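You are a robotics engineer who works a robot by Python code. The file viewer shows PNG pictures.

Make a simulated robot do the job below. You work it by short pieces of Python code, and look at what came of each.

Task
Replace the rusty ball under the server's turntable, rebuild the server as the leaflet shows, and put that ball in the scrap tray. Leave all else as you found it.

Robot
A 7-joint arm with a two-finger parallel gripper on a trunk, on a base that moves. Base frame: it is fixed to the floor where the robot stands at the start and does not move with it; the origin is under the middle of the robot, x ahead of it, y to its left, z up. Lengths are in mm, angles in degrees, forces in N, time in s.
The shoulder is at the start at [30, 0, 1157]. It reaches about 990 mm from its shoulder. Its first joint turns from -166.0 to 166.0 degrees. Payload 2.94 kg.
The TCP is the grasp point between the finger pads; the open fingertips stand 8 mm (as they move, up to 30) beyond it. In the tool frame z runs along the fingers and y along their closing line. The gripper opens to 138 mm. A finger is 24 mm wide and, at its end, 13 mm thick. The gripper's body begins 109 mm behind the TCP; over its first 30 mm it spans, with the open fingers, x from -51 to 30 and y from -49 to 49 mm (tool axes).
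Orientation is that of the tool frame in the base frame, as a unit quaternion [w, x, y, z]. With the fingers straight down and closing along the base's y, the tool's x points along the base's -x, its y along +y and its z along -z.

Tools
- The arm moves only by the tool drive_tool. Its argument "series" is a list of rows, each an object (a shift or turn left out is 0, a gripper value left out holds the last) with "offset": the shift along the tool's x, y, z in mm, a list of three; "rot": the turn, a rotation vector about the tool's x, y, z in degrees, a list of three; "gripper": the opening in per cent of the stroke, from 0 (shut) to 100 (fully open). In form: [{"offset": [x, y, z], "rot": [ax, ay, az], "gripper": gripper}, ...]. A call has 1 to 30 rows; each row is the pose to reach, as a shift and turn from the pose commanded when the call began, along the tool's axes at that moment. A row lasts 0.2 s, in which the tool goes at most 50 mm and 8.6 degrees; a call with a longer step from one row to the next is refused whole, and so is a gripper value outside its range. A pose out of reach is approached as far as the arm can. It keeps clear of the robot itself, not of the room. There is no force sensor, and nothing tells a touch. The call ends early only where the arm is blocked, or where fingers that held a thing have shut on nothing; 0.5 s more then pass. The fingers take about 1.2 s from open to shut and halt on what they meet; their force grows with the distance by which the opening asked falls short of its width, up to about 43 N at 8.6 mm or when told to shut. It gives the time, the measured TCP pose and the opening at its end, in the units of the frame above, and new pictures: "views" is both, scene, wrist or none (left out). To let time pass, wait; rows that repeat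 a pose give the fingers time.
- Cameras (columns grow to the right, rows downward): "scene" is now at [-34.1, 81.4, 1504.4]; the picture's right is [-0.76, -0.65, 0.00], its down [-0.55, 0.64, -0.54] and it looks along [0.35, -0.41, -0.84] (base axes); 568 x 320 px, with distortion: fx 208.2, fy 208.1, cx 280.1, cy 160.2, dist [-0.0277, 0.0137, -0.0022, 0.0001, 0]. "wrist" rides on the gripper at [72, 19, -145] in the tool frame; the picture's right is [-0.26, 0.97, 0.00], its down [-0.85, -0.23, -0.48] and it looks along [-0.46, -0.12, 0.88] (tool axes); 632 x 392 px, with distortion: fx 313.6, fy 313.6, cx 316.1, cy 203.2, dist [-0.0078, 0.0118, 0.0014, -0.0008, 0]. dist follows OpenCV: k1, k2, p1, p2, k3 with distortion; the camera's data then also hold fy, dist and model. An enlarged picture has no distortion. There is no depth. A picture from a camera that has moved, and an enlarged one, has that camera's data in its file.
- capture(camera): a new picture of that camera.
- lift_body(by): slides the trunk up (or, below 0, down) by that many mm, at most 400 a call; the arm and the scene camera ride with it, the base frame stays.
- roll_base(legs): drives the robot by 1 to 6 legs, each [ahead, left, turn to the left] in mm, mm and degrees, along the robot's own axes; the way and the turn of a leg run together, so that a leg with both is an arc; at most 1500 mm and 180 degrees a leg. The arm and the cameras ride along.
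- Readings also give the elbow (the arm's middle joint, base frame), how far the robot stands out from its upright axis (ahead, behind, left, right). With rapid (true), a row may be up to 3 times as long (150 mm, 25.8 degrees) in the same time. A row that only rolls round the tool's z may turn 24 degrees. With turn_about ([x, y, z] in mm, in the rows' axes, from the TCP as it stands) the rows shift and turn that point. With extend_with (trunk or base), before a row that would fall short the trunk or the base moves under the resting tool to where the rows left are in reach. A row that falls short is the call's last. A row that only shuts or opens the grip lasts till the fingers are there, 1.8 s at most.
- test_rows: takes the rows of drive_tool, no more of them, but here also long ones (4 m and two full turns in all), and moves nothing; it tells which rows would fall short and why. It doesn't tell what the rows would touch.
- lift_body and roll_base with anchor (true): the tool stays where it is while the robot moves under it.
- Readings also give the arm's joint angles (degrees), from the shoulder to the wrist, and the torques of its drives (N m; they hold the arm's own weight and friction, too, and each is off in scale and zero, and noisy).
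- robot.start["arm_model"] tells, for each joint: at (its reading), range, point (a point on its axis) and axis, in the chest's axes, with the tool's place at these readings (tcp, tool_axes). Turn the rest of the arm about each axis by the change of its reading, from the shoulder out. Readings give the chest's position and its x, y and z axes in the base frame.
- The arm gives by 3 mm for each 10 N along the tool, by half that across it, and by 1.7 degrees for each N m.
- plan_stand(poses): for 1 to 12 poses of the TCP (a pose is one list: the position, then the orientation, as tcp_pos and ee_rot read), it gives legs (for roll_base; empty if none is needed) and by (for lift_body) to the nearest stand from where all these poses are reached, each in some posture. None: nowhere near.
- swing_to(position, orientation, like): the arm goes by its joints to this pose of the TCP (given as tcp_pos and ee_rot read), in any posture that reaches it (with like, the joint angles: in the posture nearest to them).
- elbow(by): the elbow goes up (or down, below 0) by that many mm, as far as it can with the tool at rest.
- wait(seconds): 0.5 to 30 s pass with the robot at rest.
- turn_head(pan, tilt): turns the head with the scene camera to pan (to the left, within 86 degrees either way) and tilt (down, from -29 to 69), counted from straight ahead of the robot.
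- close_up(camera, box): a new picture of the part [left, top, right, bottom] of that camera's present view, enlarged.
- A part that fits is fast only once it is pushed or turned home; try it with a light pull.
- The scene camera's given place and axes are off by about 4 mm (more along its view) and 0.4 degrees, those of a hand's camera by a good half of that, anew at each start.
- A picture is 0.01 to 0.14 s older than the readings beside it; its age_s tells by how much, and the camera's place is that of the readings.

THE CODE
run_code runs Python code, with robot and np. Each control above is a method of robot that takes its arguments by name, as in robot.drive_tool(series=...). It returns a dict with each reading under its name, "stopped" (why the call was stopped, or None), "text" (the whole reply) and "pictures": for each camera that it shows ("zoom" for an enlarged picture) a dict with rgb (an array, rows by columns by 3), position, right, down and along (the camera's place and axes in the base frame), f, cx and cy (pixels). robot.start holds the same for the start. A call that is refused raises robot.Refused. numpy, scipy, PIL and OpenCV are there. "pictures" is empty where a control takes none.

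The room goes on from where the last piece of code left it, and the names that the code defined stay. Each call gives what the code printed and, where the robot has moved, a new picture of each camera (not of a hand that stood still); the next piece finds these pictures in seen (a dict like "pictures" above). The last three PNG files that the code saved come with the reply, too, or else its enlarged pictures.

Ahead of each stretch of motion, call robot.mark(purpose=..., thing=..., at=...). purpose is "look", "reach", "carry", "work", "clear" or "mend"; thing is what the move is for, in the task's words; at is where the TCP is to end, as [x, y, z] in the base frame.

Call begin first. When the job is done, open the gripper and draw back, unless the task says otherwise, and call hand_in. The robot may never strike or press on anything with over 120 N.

Request:
begin()

```text
The code runs in /workdir/runs/start0.
t: 0.0
tcp_pos: [181.9, -416.3, 992.4]
ee_rot: [0.0, 0.0, 1.0, 0.0]
grip_width: 138.0
joint angles: [37.4, 26.5, -39.7, 111.7, 22.0, 49.5, -88.8]
joint torques: [0.1, -13.57, -3.96, -7.31, 0.25, 0.06, -0.06]
elbow: [163.9, -131.6, 1467.7]
trunk travel left (down, up): [-378.0, 76.0]
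robot x, y, heading: [1.6, -1.4, 0.0]
stands out: [283.0, 283.0, 283.0, 509.0]
chest position: [-0.6, -0.9, 1158.3]
chest axes: [[1.0, 0.0, 0.0], [0.0, 1.0, 0.0], [0.0, 0.0, 1.0]]
head pan, tilt: [-49.5, 57.0]
at 0 s; pictures: scene, wrist
```

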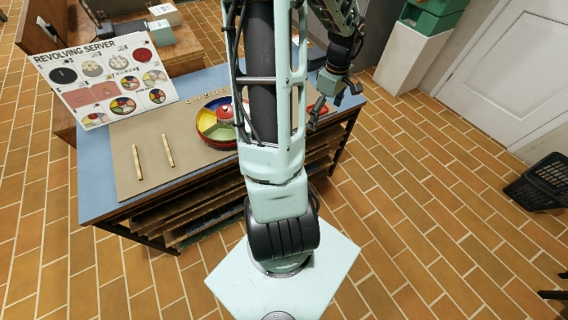

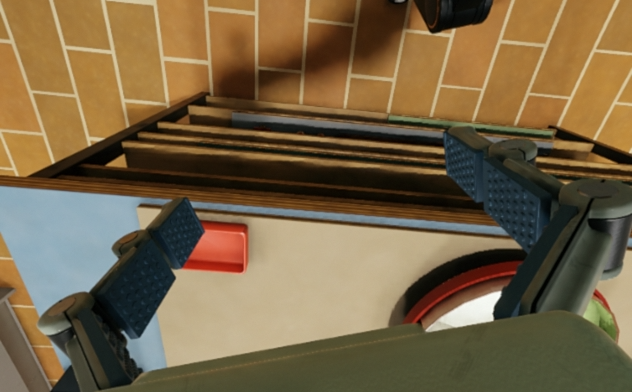

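```python
from PIL import Image
print(robot.start.keys())
print(robot.start['arm_model'])
def save(p,name,scale=1):
    im=Image.fromarray(p['rgb'])
    if scale!=1: im=im.resize((int(im.width*scale),int(im.height*scale)),Image.LANCZOS)
    im.save(name)
r=robot.close_up(camera='scene',box=[20,25,190,135]); save(r['pictures']['zoom'],'a.png'); print(r['text'], r['pictures']['zoom']['rgb'].shape)
r=robot.close_up(camera='scene',box=[100,70,300,210]); save(r['pictures']['zoom'],'b.png')
```

```text
dict_keys(['stopped', 'text', 't', 'tcp_pos', 'ee_rot', 'grip_width', 'joint angles', 'joint torques', 'elbow', 'trunk travel left (down, up)', 'robot x, y, heading', 'stands out', 'chest position', 'chest axes', 'head pan, tilt', 'pictures', 'arm_model'])
{'at': [37.43, 26.47, -39.74, 111.73, 22.01, 49.47, -88.81], 'range': [[-164.0, 164.0], [-84.0, 118.0], [-147.0, 147.0], [2.0, 147.0], [-164.0, 164.0], [-115.0, 115.0], [-172.0, 172.0]], 'point': [[30.0, 0.0, -140.0], [30.0, 0.0, 0.0], [68.2, -29.3, 96.7], [162.8, -129.2, 310.5], [177.9, -234.7, 261.8], [181.6, -415.5, 107.2], [181.6, -415.5, 37.2]], 'axis': [[0.0, 0.0, -1.0], [0.6078, 0.7941, 0.0], [0.354, -0.271, 0.8951], [0.9218, 0.2628, -0.285], [0.0158, -0.7599, -0.6499], [0.9998, 0.0209, -0.0001], [-0.0001, 0.0, -1.0]], 'slides': [False, False, False, False, False, False, False], 'tcp': [181.6, -415.5, -164.8], 'tool_axes': [[-1.0, 0.0, 0.0001], [0.0, 1.0, 0.0], [-0.0001, 0.0, -1.0]]}
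2.86 times; it has an f, cx and cy of its own (319, 568, 3)
at 0 s; pictures: a.png, b.png
```

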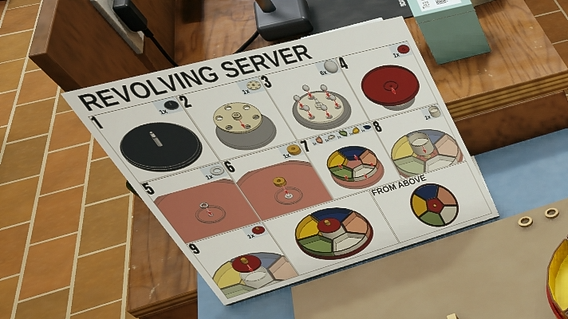

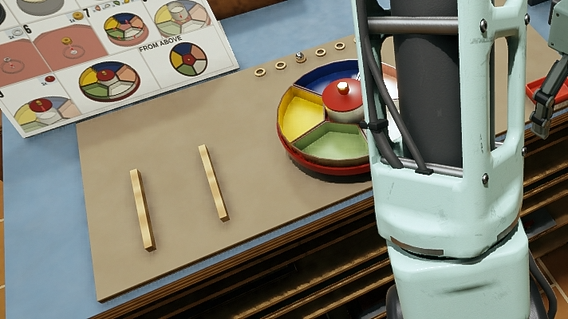

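```python
def zoom(cam,box,name,scale=2):
    r=robot.close_up(camera=cam,box=box); p=r['pictures']['zoom']; save(p,name,scale); return p
zoom('scene',[42,46,110,90],'a.png')
zoom('scene',[96,33,170,78],'b.png')
zoom('scene',[55,72,130,118],'c.png')
```

```text
at 0 s; pictures: a.png, b.png, c.png
```

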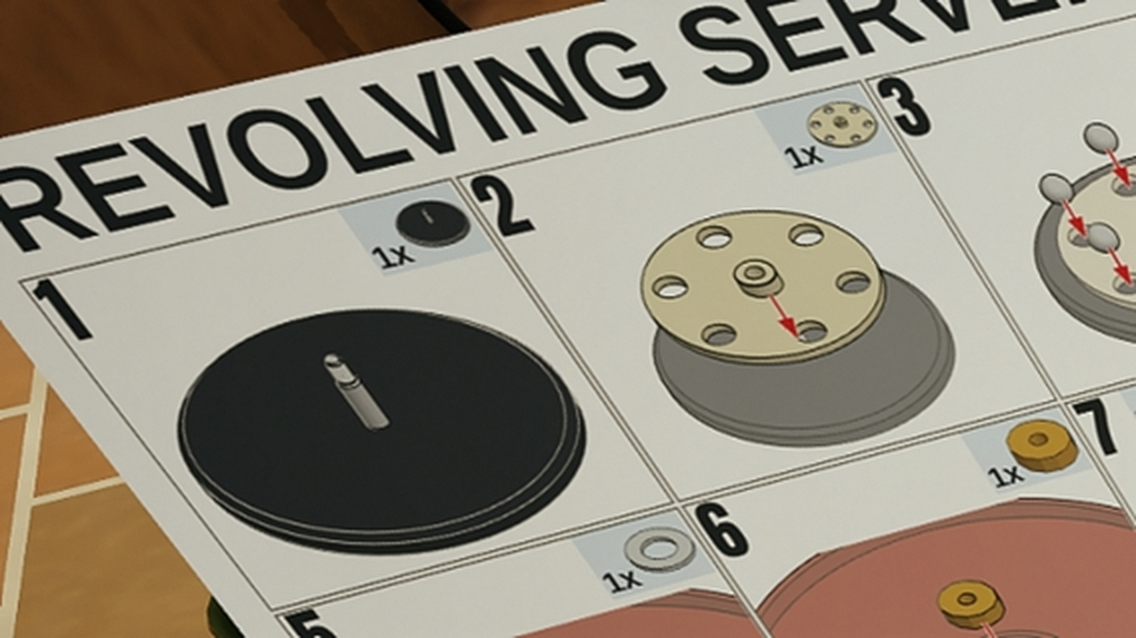

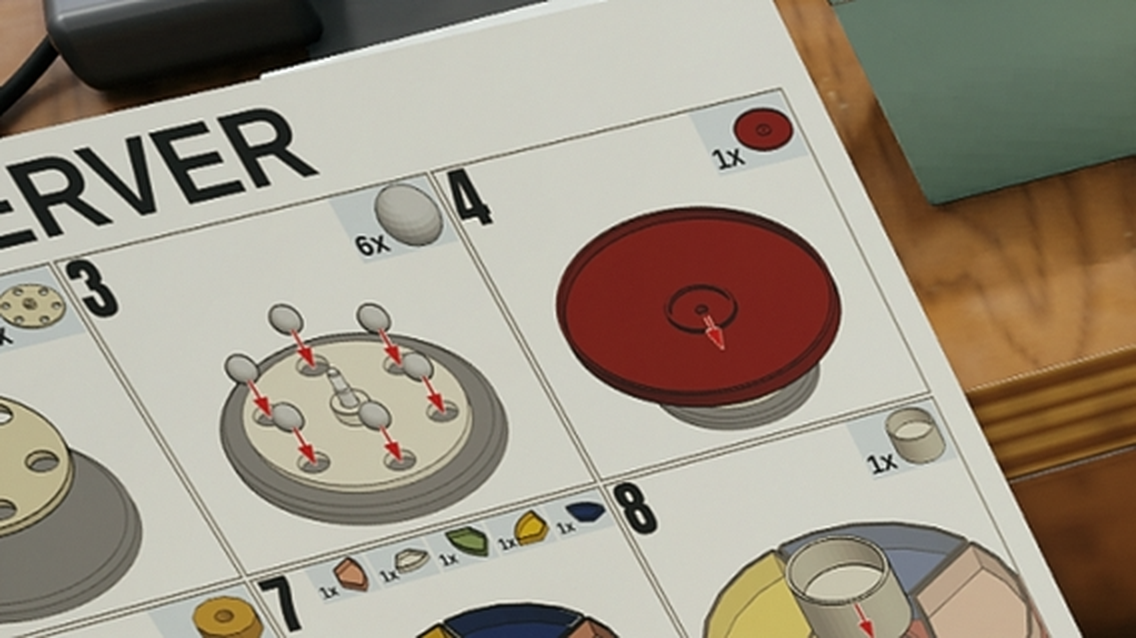

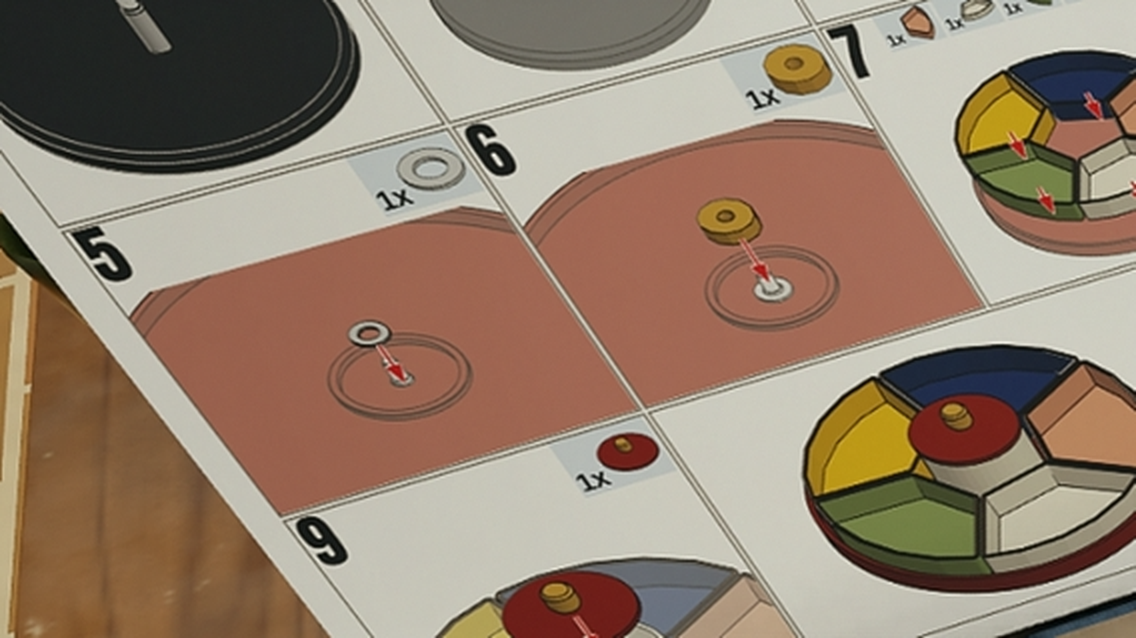

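```python
zoom('scene',[104,58,178,102],'a.png')
zoom('scene',[70,86,180,132],'b.png')
zoom('scene',[178,80,258,152],'c.png')
```

```text
at 0 s; pictures: a.png, b.png, c.png
```

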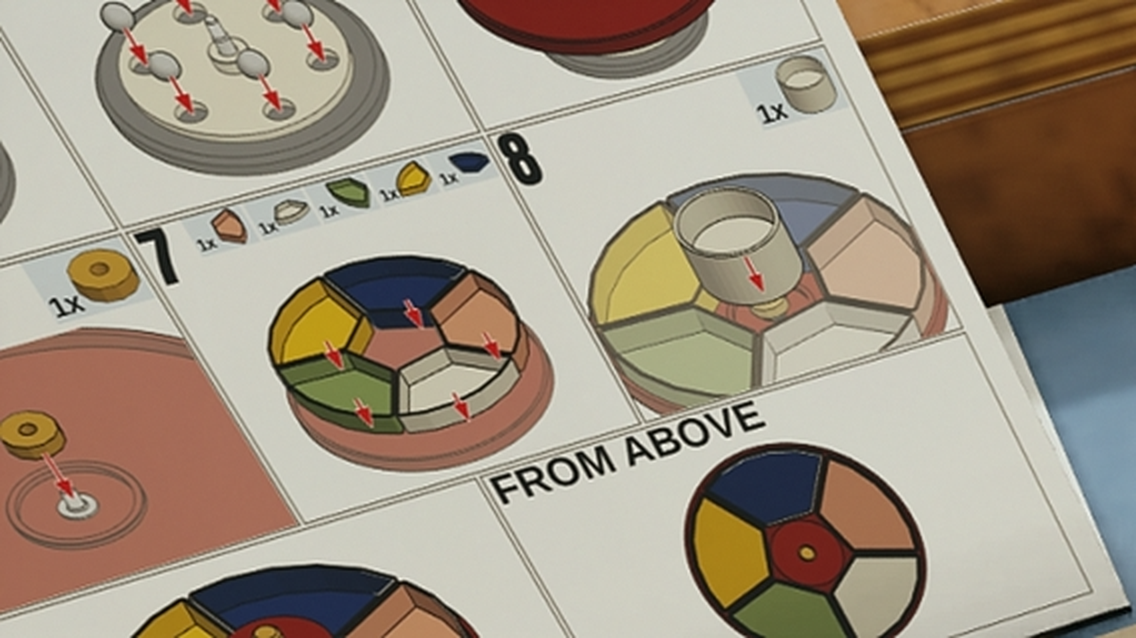

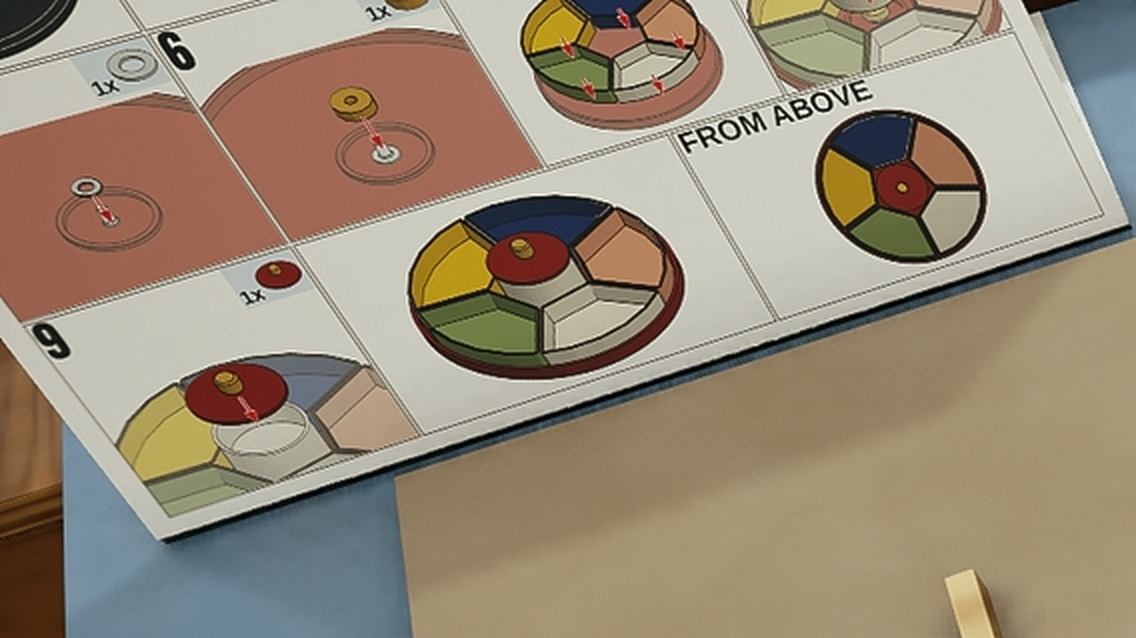

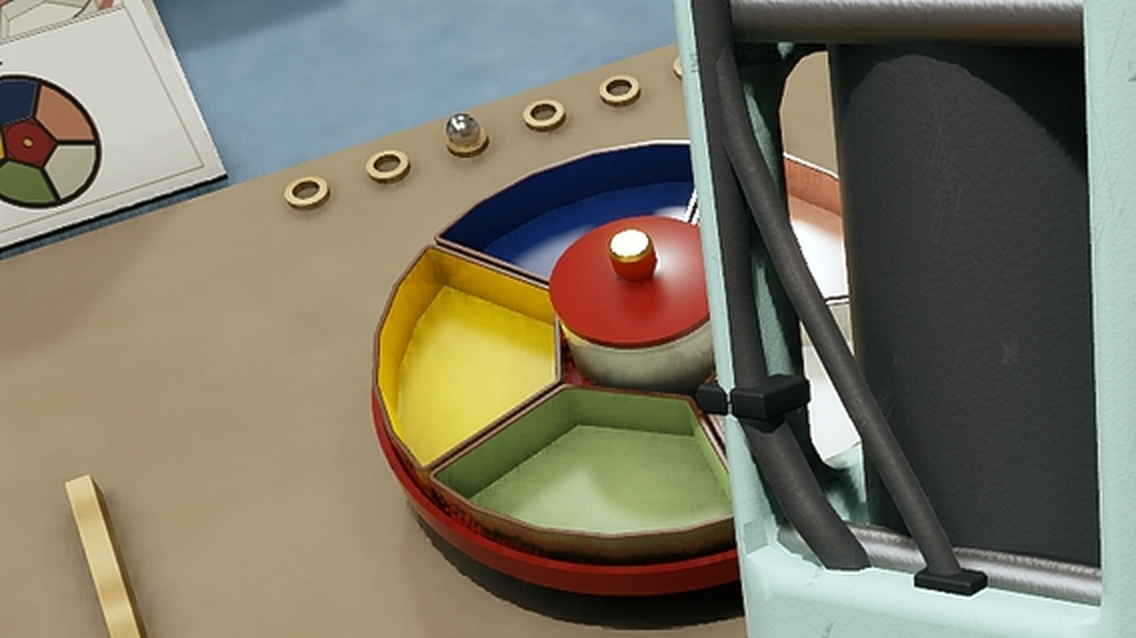

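```python
import cv2
from scipy.spatial.transform import Rotation as Rot
S0=robot.capture(camera='scene')['pictures']['scene']; W0=robot.capture(camera='wrist')['pictures']['wrist']
print({k:v for k,v in S0.items() if k!='rgb'}); print({k:v for k,v in W0.items() if k!='rgb'})
save(S0,'a.png',2.5)
Z1=zoom('scene',[290,70,380,130],'b.png'); print({k:v for k,v in Z1.items() if k!='rgb'})
Z2=zoom('wrist',[100,170,300,300],'c.png'); print({k:v for k,v in Z2.items() if k!='rgb'})
```

```text
{'position': array([ -34.1,   81.4, 1504.4]), 'right': array([-0.7599, -0.65  ,  0.    ]), 'down': array([-0.5454,  0.6377, -0.5439]), 'along': array([ 0.3536, -0.4134, -0.8391]), 'f': 208.2, 'cx': 280.1, 'cy': 160.2, 'fy': 208.1, 'dist': array([-0.0277,  0.0137, -0.0022,  0.0001,  0.    ]), 'model': 'radial', 'age_s': 0.088}
{'position': array([ 110.8, -396.4, 1138.2]), 'right': array([2.631e-01, 9.648e-01, 2.000e-04]), 'down': array([ 0.8484, -0.2315,  0.4759]), 'along': array([ 0.4592, -0.125 , -0.8795]), 'f': 313.6, 'cx': 316.1, 'cy': 203.2, 'fy': 313.6, 'dist': array([-0.0078,  0.0118,  0.0014, -0.0008,  0.    ]), 'model': 'radial', 'age_s': 0.115}
{'position': array([ -34.1,   81.4, 1504.4]), 'right': array([-0.7599, -0.65  ,  0.    ]), 'down': array([-0.5454,  0.6377, -0.5439]), 'along': array([ 0.3536, -0.4134, -0.8391]), 'f': 1098.0, 'cx': -7.4, 'cy': 478.3, 'age_s': 0.088}
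{'position': array([ 110.8, -396.4, 1138.2]), 'right': array([2.631e-01, 9.648e-01, 2.000e-04]), 'down': array([ 0.8484, -0.2315,  0.4759]), 'along': array([ 0.4592, -0.125 , -0.8795]), 'f': 938.1, 'cx': 662.9, 'cy': 99.9, 'age_s': 0.115}
at 0 s; pictures: a.png, b.png, c.png
```

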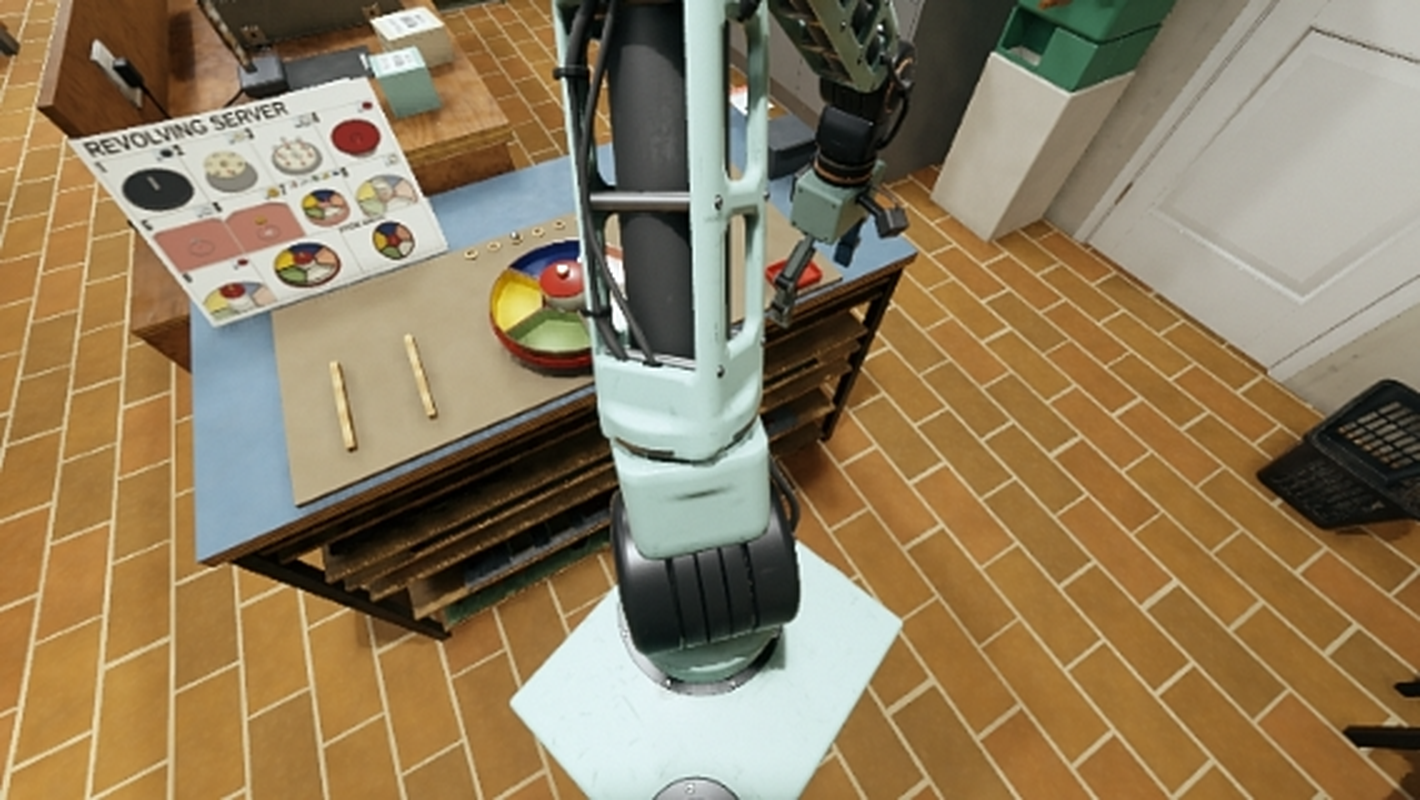

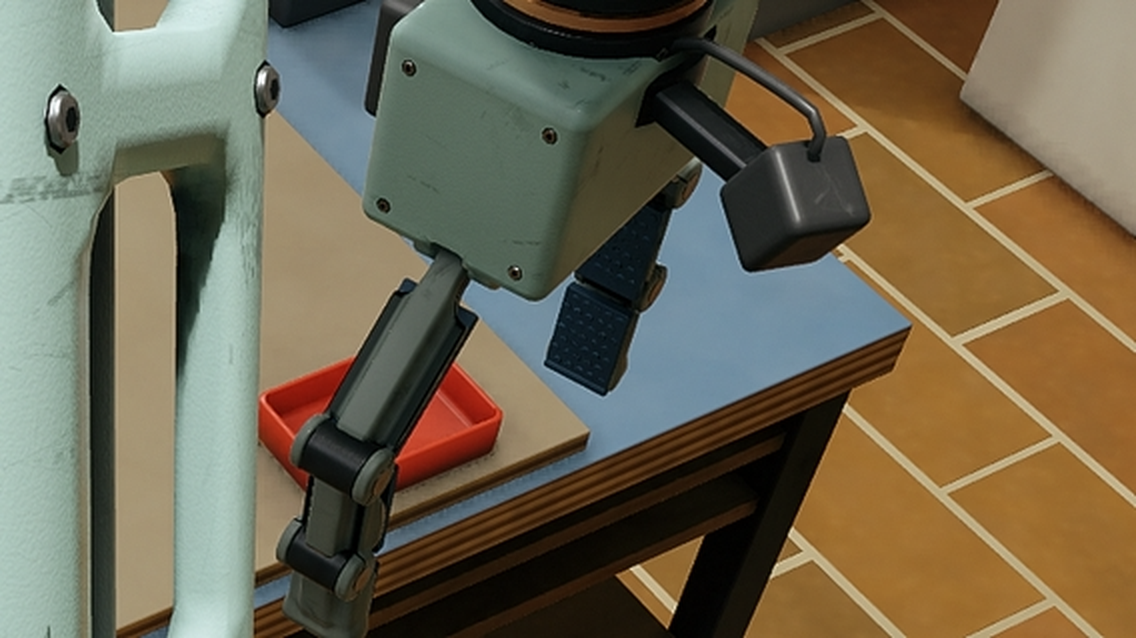

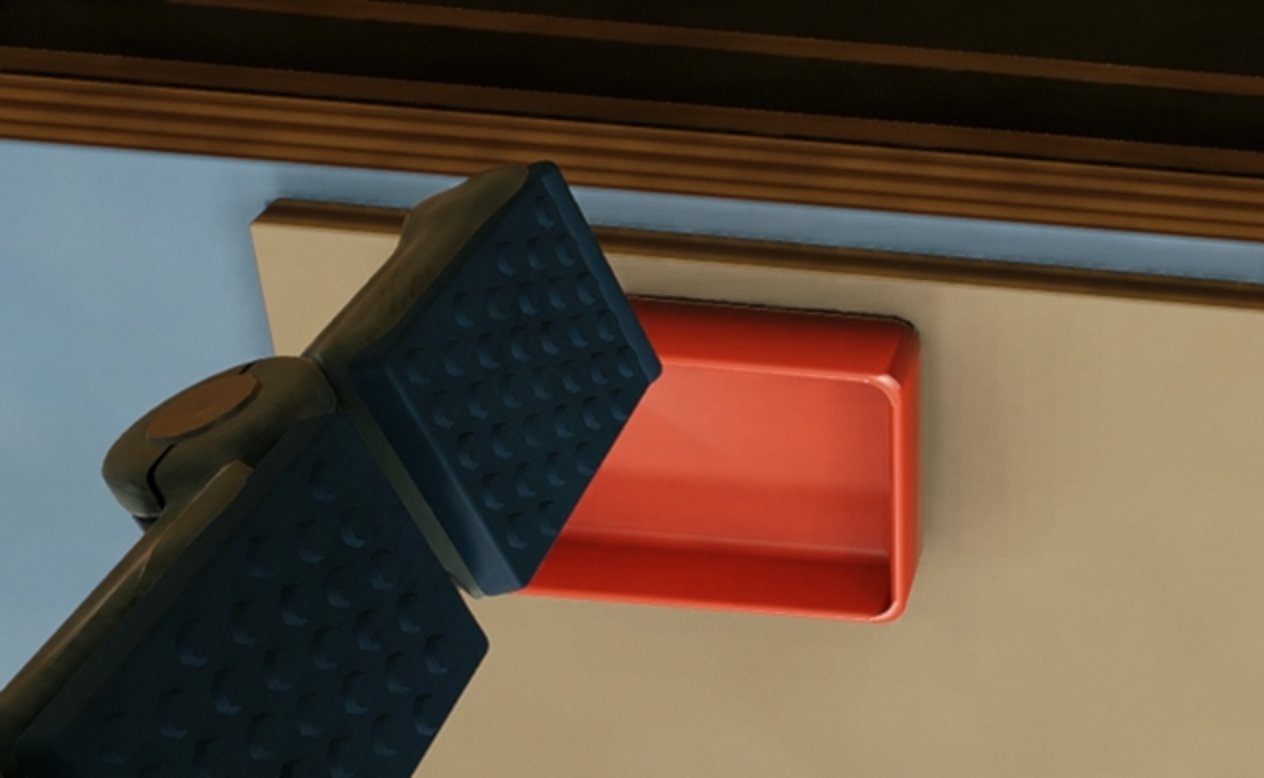

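```python
np.set_printoptions(precision=1,suppress=True)
def ray(p,u,v,s=1):
    u=(u+0.5)/s-0.5; v=(v+0.5)/s-0.5
    K=np.array([[p['f'],0,p['cx']],[0,p.get('fy',p['f']),p['cy']],[0,0,1.]])
    d=p.get('dist',np.zeros(5))
    x,y=cv2.undistortPoints(np.array([[[u,v]]],float),K,np.array(d,float))[0,0]
    r=p['right']*x+p['down']*y+p['along']
    return np.array(p['position'],float),r/np.linalg.norm(r)
def onz(p,u,v,z,s=1):
    o,d=ray(p,u,v,s); return o+d*(z-o[2])/d[2]
def tri(*rays):
    A=np.zeros((3,3));b=np.zeros(3)
    for o,d in rays:
        M=np.eye(3)-np.outer(d,d);A+=M;b+=M@o
    X=np.linalg.solve(A,b)
    return X,[round(float(np.linalg.norm(np.cross(X-o,d))),1) for o,d in rays]
def proj(p,X,s=1):
    X=np.atleast_2d(X)-p['position']
    c=np.stack([X@p['right'],X@p['down'],X@p['along']],-1)
    x=c[...,0]/c[...,2];y=c[...,1]/c[...,2]
    k1,k2,p1,p2,k3=p.get('dist',np.zeros(5))
    r2=x*x+y*y; g=1+k1*r2+k2*r2**2+k3*r2**3
    xd=x*g+2*p1*x*y+p2*(r2+2*x*x); yd=y*g+p1*(r2+2*y*y)+2*p2*x*y
    uv=np.stack([p['f']*xd+p['cx'],p.get('fy',p['f'])*yd+p['cy']],-1)
    uv[c[...,2]<=0]=-1e4
    return (uv+0.5)*s-0.5
X,e=tri(ray(Z1,589,432,2),ray(Z2,250,224,2));print(X,e)
zt=X[2]
for n,(u,v) in dict(matNL=(297,503),matFL=(270,312),tabNL=(198,560),tabNR=(915,252),r1a=(334,362),r1b=(352,449),r2a=(409,336),r2b=(433,416),ring1=(471,254),ball=(516,238),ring5=(560,224),leafL=(213,326),leafR=(447,250),tray=(793,275)).items():
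    print(n,onz(S0,u,v,zt,2.5))
def ortho(p,z,xr,yr,res=1.0):
    # top view: x up, y left
    xs=np.arange(xr[1],xr[0],-res); ys=np.arange(yr[1],yr[0],-res)
    G=np.stack(np.broadcast_arrays(xs[:,None],ys[None,:],z),-1).astype(float)
    uv=proj(p,G).astype(np.float32)
    return cv2.remap(p['rgb'],uv[...,0],uv[...,1],cv2.INTER_CUBIC)
def grid(im,xr,yr,res,step):
    im=im.copy()
    for x in np.arange(np.ceil(xr[0]/step)*step,xr[1],step):
        v=int(round((xr[1]-x)/res)); im[min(v,im.shape[0]-1),::3]=(0,255,255); cv2.putText(im,'%d'%x,(2,v-2),0,0.4,(255,255,0),1)
    for y in np.arange(np.ceil(yr[0]/step)*step,yr[1],step):
        u=int(round((yr[1]-y)/res)); im[::3,min(u,im.shape[1]-1)]=(0,255,255); cv2.putText(im,'%d'%y,(u+2,12),0,0.4,(255,255,0),1)
    return im
Zt=zoom('scene',[70,50,380,230],'b.png')
Image.fromarray(grid(ortho(Zt,zt,(0,1000),(-1000,500),1.25),(0,1000),(-1000,500),1.25,100)).save('a.png')
```

```text
[ 240.9 -668.9  789.2] [2.5, 2.5]
matNL [601.7 251.4 789.2]
matFL [1006.3  102.4  789.2]
tabNL [624.6 381.9 789.2]
tabNR [ 171.9 -825.2  789.2]
r1a [804.5  83.1 789.2]
r1b [622.6 151.2 789.2]
r2a [756.  -35.6 789.2]
r2b [577.9  33.  789.2]
ring1 [ 849.8 -237.9  789.2]
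ball [ 818.6 -327.6  789.2]
ring5 [ 782.8 -416.   789.2]
leafL [1051.8  186.9  789.2]
leafR [ 897.3 -213.2  789.2]
tray [ 321.5 -609.7  789.2]
at 0 s; pictures: b.png, a.png
```

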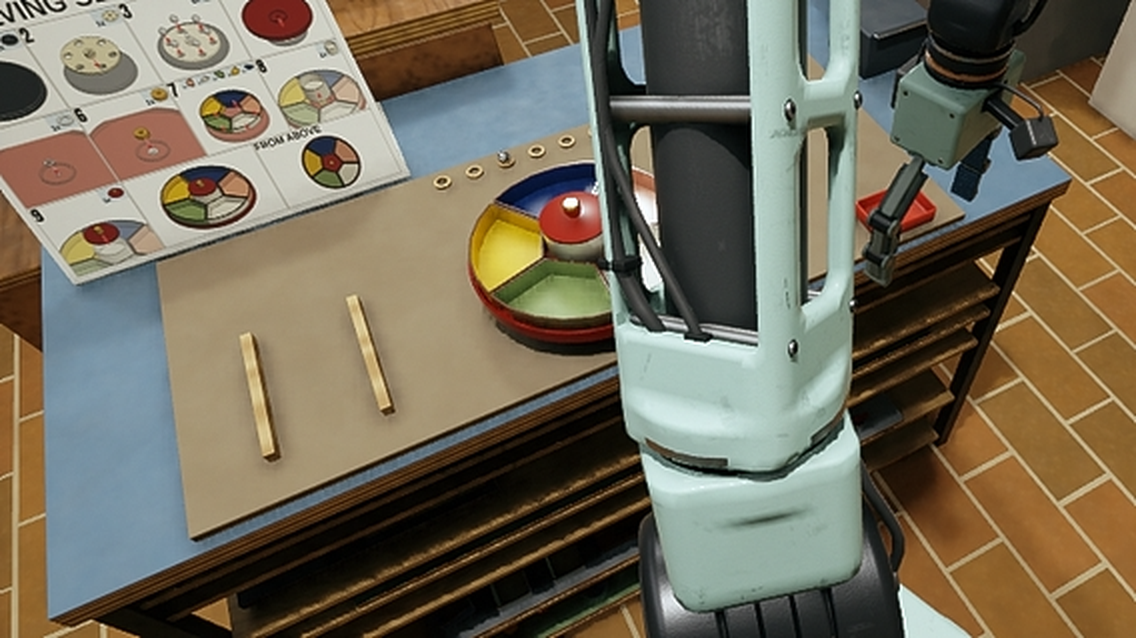

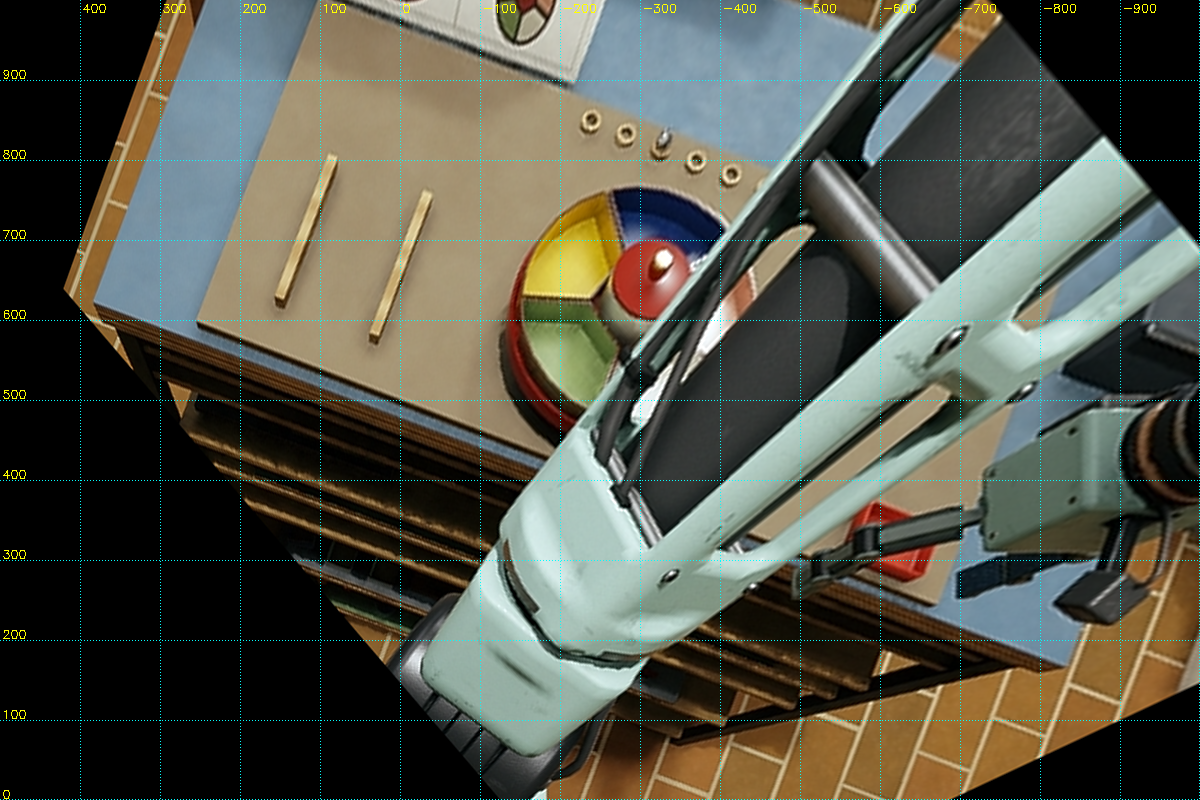

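```python
TH=np.radians(-21.0); U=np.array([np.cos(TH),np.sin(TH),0]); V=np.array([-np.sin(TH),np.cos(TH),0]); ZZ=np.array([0,0,1.])
def T(X): X=np.asarray(X,float); return np.stack([X@U,X@V,X[...,2]],-1)
def B(u,v,z): return u*U+v*V+z*ZZ
print(T(onz(S0,447,638,0,2.5)),T(onz(S0,826,441,0,2.5)))
print('wrist legs',T(onz(W0,207,92,0)),T(onz(W0,552,125,0)),'wheel',onz(W0,455,30,0),onz(W0,455,30,100))
print('edge',T(onz(W0,0,187,zt-8)),T(onz(W0,500,227,zt-8)),T(onz(S0,198,560,zt-8,2.5)),T(onz(S0,915,252,zt-8,2.5)))
print('mat',T(onz(W0,138,207,zt)),T(onz(W0,500,238,zt)),T(onz(S0,297,503,zt,2.5)),T(onz(S0,270,312,zt,2.5)))
print('box',T(onz(S0,772,180,zt-8,2.5)),T(onz(S0,815,160,zt-8,2.5)))
zoom('wrist',[180,0,632,200],'a.png')
zoom('scene',[100,160,260,270],'b.png')
zoom('scene',[270,20,370,100],'c.png');
```

```text
[453.9 560.   -0. ] [ 463.4 -687.9    0. ]
wrist legs [ 459.6 -688.4    0. ] [449.  554.5   0. ] wheel [215.9  34.1   0. ] [206.6  -3.7 100. ]
edge [ 453.6 -706.5  781.2] [449.  -59.7 781.2] [451.9 586.1 781.2] [ 462.  -717.5  781.2]
mat [ 461.3 -536.4  789.2] [461.4 -59.2 789.2] [471.6 450.4 789.2] [902.8 456.2 789.2]
box [ 805.2 -591.   781.2] [ 823.1 -724.1  781.2]
at 0 s; pictures: a.png, b.png, c.png
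```

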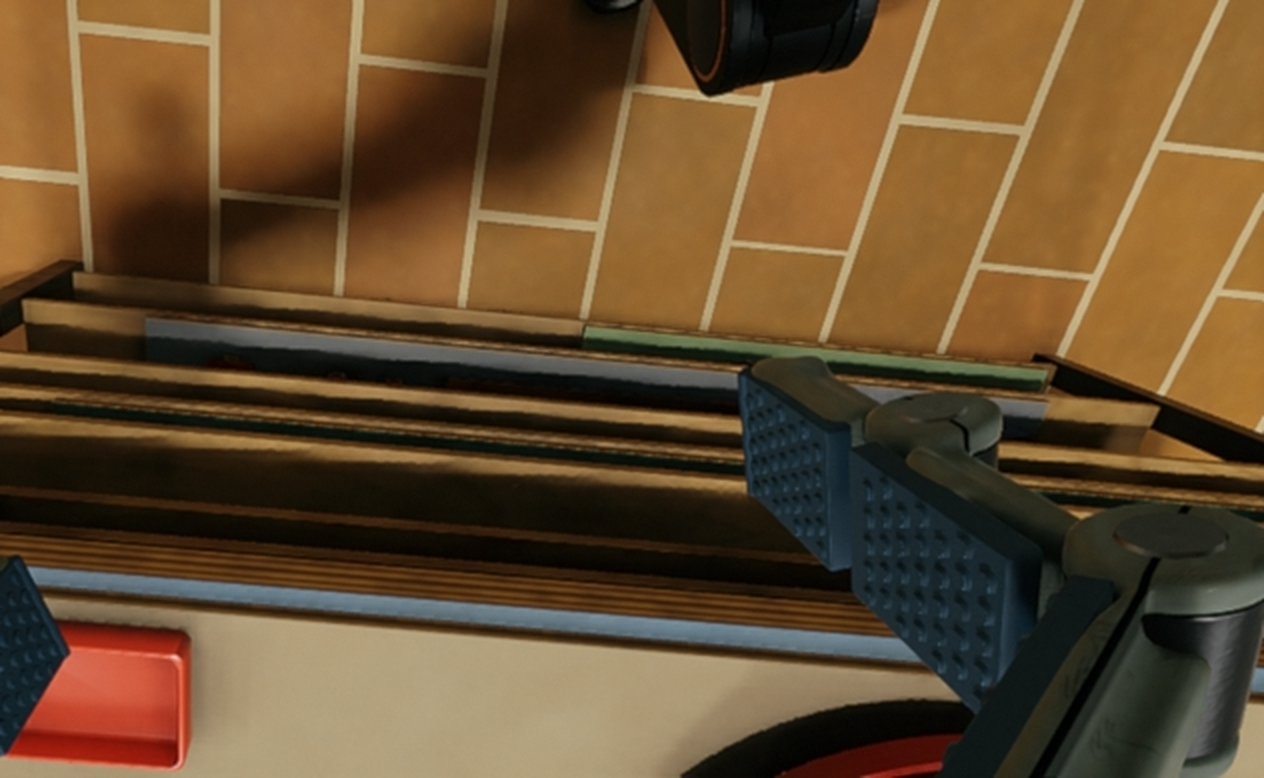

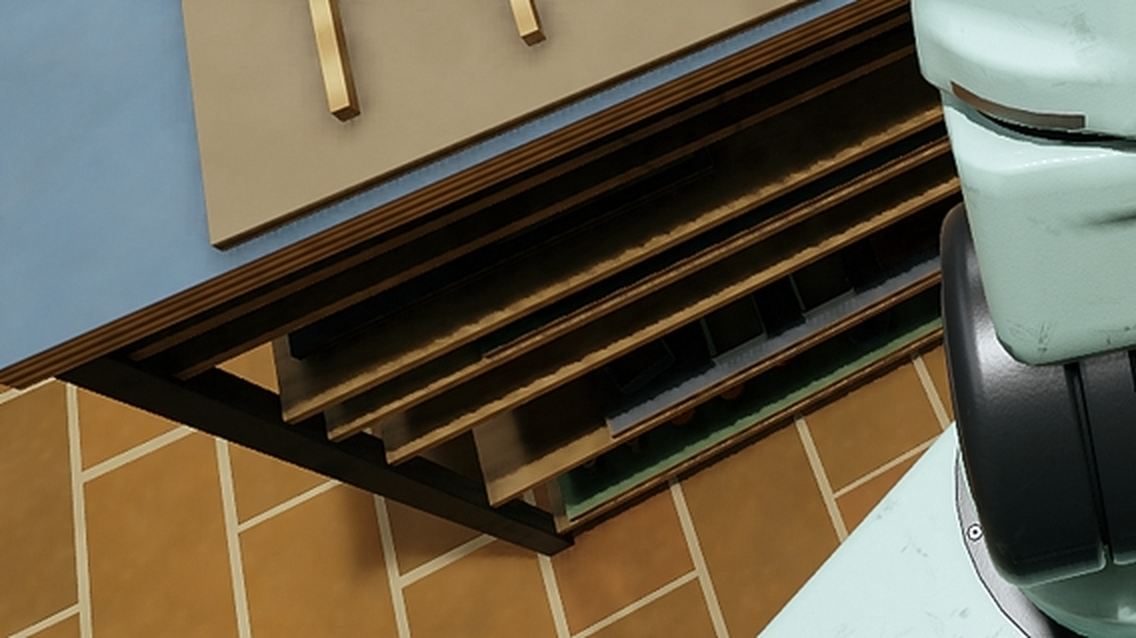

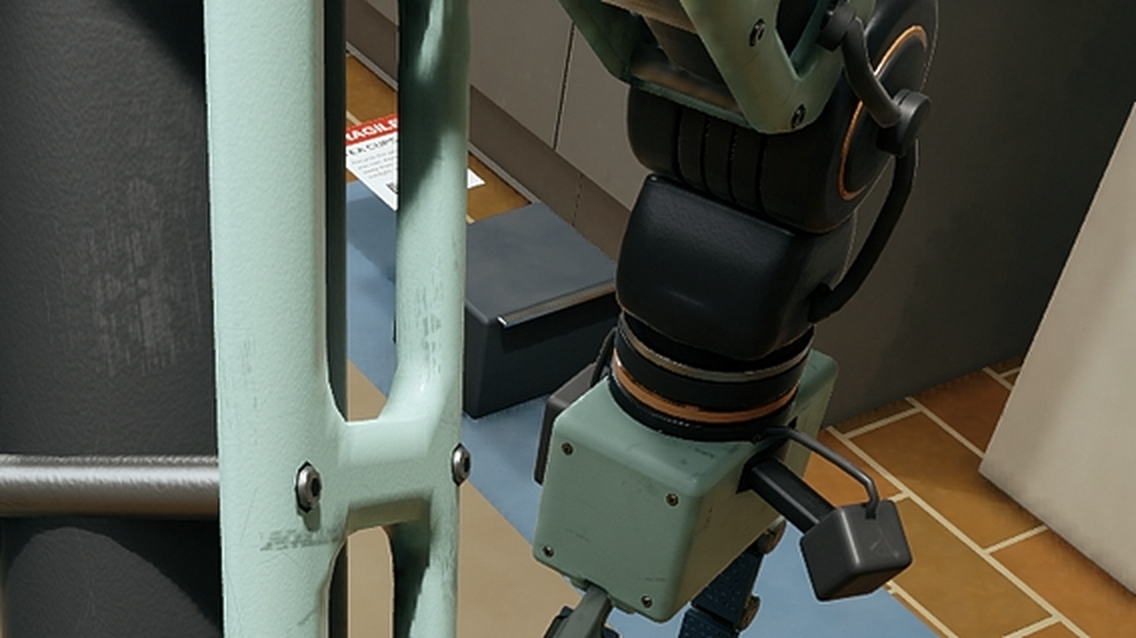

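```python
tgt=B(122,-100,0)[:2]-np.array([1.6,-1.4]); h=np.radians(-21)
c,s=np.cos(-h/2),np.sin(-h/2); al=np.array([[c,-s],[s,c]])@tgt/np.sinc(h/2/np.pi)
end=B(122+180,-100-415,992)
robot.mark(purpose='reach',thing='server',at=end.tolist())
r=robot.roll_base(legs=[[float(al[0]),float(al[1]),-21]]); print(r['text'])
robot.mark(purpose='look',thing='server',at=list(map(float,r['tcp_pos'])))
r=robot.turn_head(pan=-8,tilt=52); print(r['text']); last=r
S1=r['pictures']['scene']; save(S1,'a.png',2.5); print({k:v for k,v in S1.items() if k!='rgb'})
```

```text
t: 1.9
tcp_pos: [95.9, -589.7, 993.4]
ee_rot: [0.0, 0.185, 0.983, -0.001]
grip_width: 138.0
joint angles: [37.4, 26.5, -39.7, 111.7, 22.0, 49.5, -88.8]
joint torques: [-0.15, -13.69, -4.27, -7.19, 0.17, 0.06, -0.01]
elbow: [181.9, -317.7, 1466.9]
trunk travel left (down, up): [-378.0, 76.0]
robot x, y, heading: [79.3, -142.6, -21.3]
stands out: [283.0, 283.0, 283.0, 509.0]
chest position: [78.6, -136.6, 1158.0]
chest axes: [[0.9317, -0.3632, -0.0001], [0.3632, 0.9317, 0.0002], [0.0, -0.0002, 1.0]]
head pan, tilt: [-49.5, 57.0]
t: 3.4
tcp_pos: [95.8, -589.9, 993.5]
ee_rot: [0.0, 0.185, 0.983, -0.001]
grip_width: 138.0
joint angles: [37.4, 26.5, -39.7, 111.7, 22.0, 49.5, -88.8]
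joint torques: [0.2, -13.56, -3.91, -7.16, 0.25, 0.11, -0.05]
elbow: [181.5, -316.7, 1467.5]
trunk travel left (down, up): [-378.0, 76.0]
robot x, y, heading: [79.5, -143.0, -21.3]
stands out: [283.0, 283.0, 283.0, 509.0]
chest position: [78.8, -136.8, 1158.0]
chest axes: [[0.9315, -0.3636, 0.0], [0.3636, 0.9315, 0.0], [0.0, 0.0, 1.0]]
head pan, tilt: [-8.0, 51.9]
{'position': array([ 118.5,  -19.4, 1511. ]), 'right': array([-0.5, -0.9,  0. ]), 'down': array([-0.7,  0.4, -0.6]), 'along': array([ 0.5, -0.3, -0.8]), 'f': 208.2, 'cx': 280.1, 'cy': 160.2, 'fy': 208.1, 'dist': array([-0.,  0., -0.,  0.,  0.]), 'model': 'radial', 'age_s': 0.11}
at 3 s; pictures: scene, wrist, a.png
```

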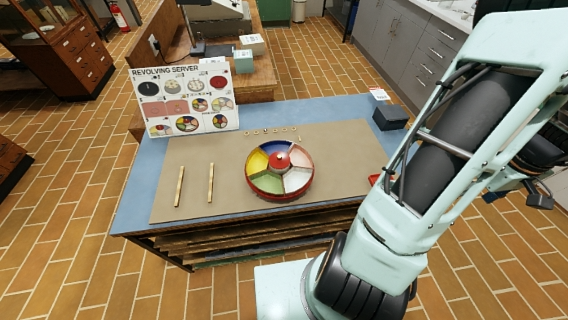

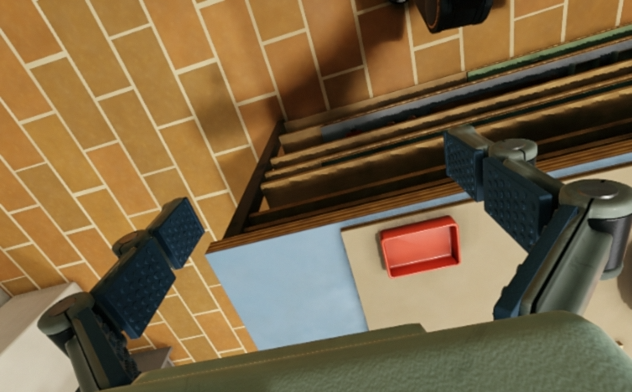

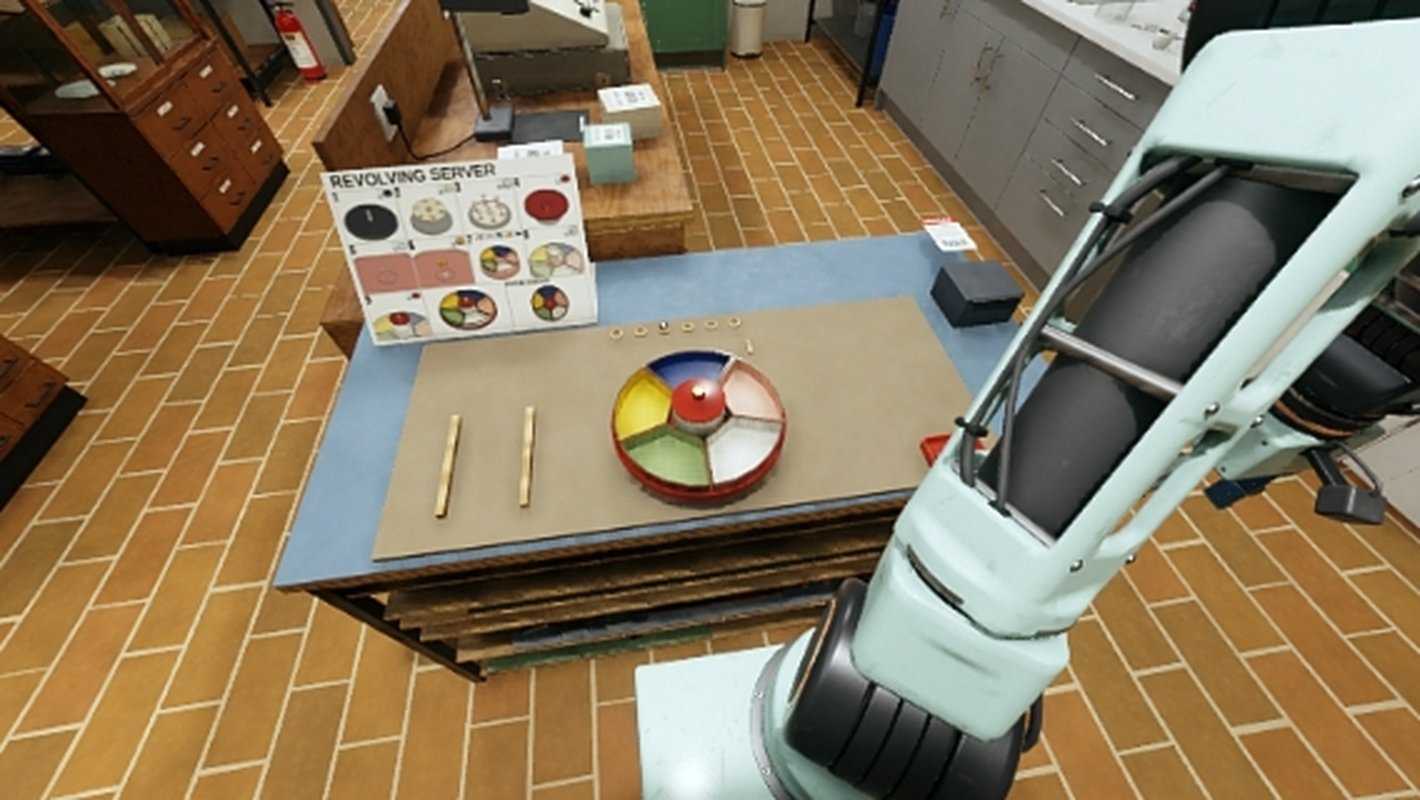

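```python
W1=robot.capture(camera='wrist')['pictures']['wrist']
Za=zoom('scene',[232,118,327,171],'a.png',2.5)
Zb=zoom('scene',[232,152,327,205],'b.png',2.5)
Zc=zoom('wrist',[330,195,480,290],'c.png',2)
```

```text
at 3 s; pictures: a.png, b.png, c.png
```

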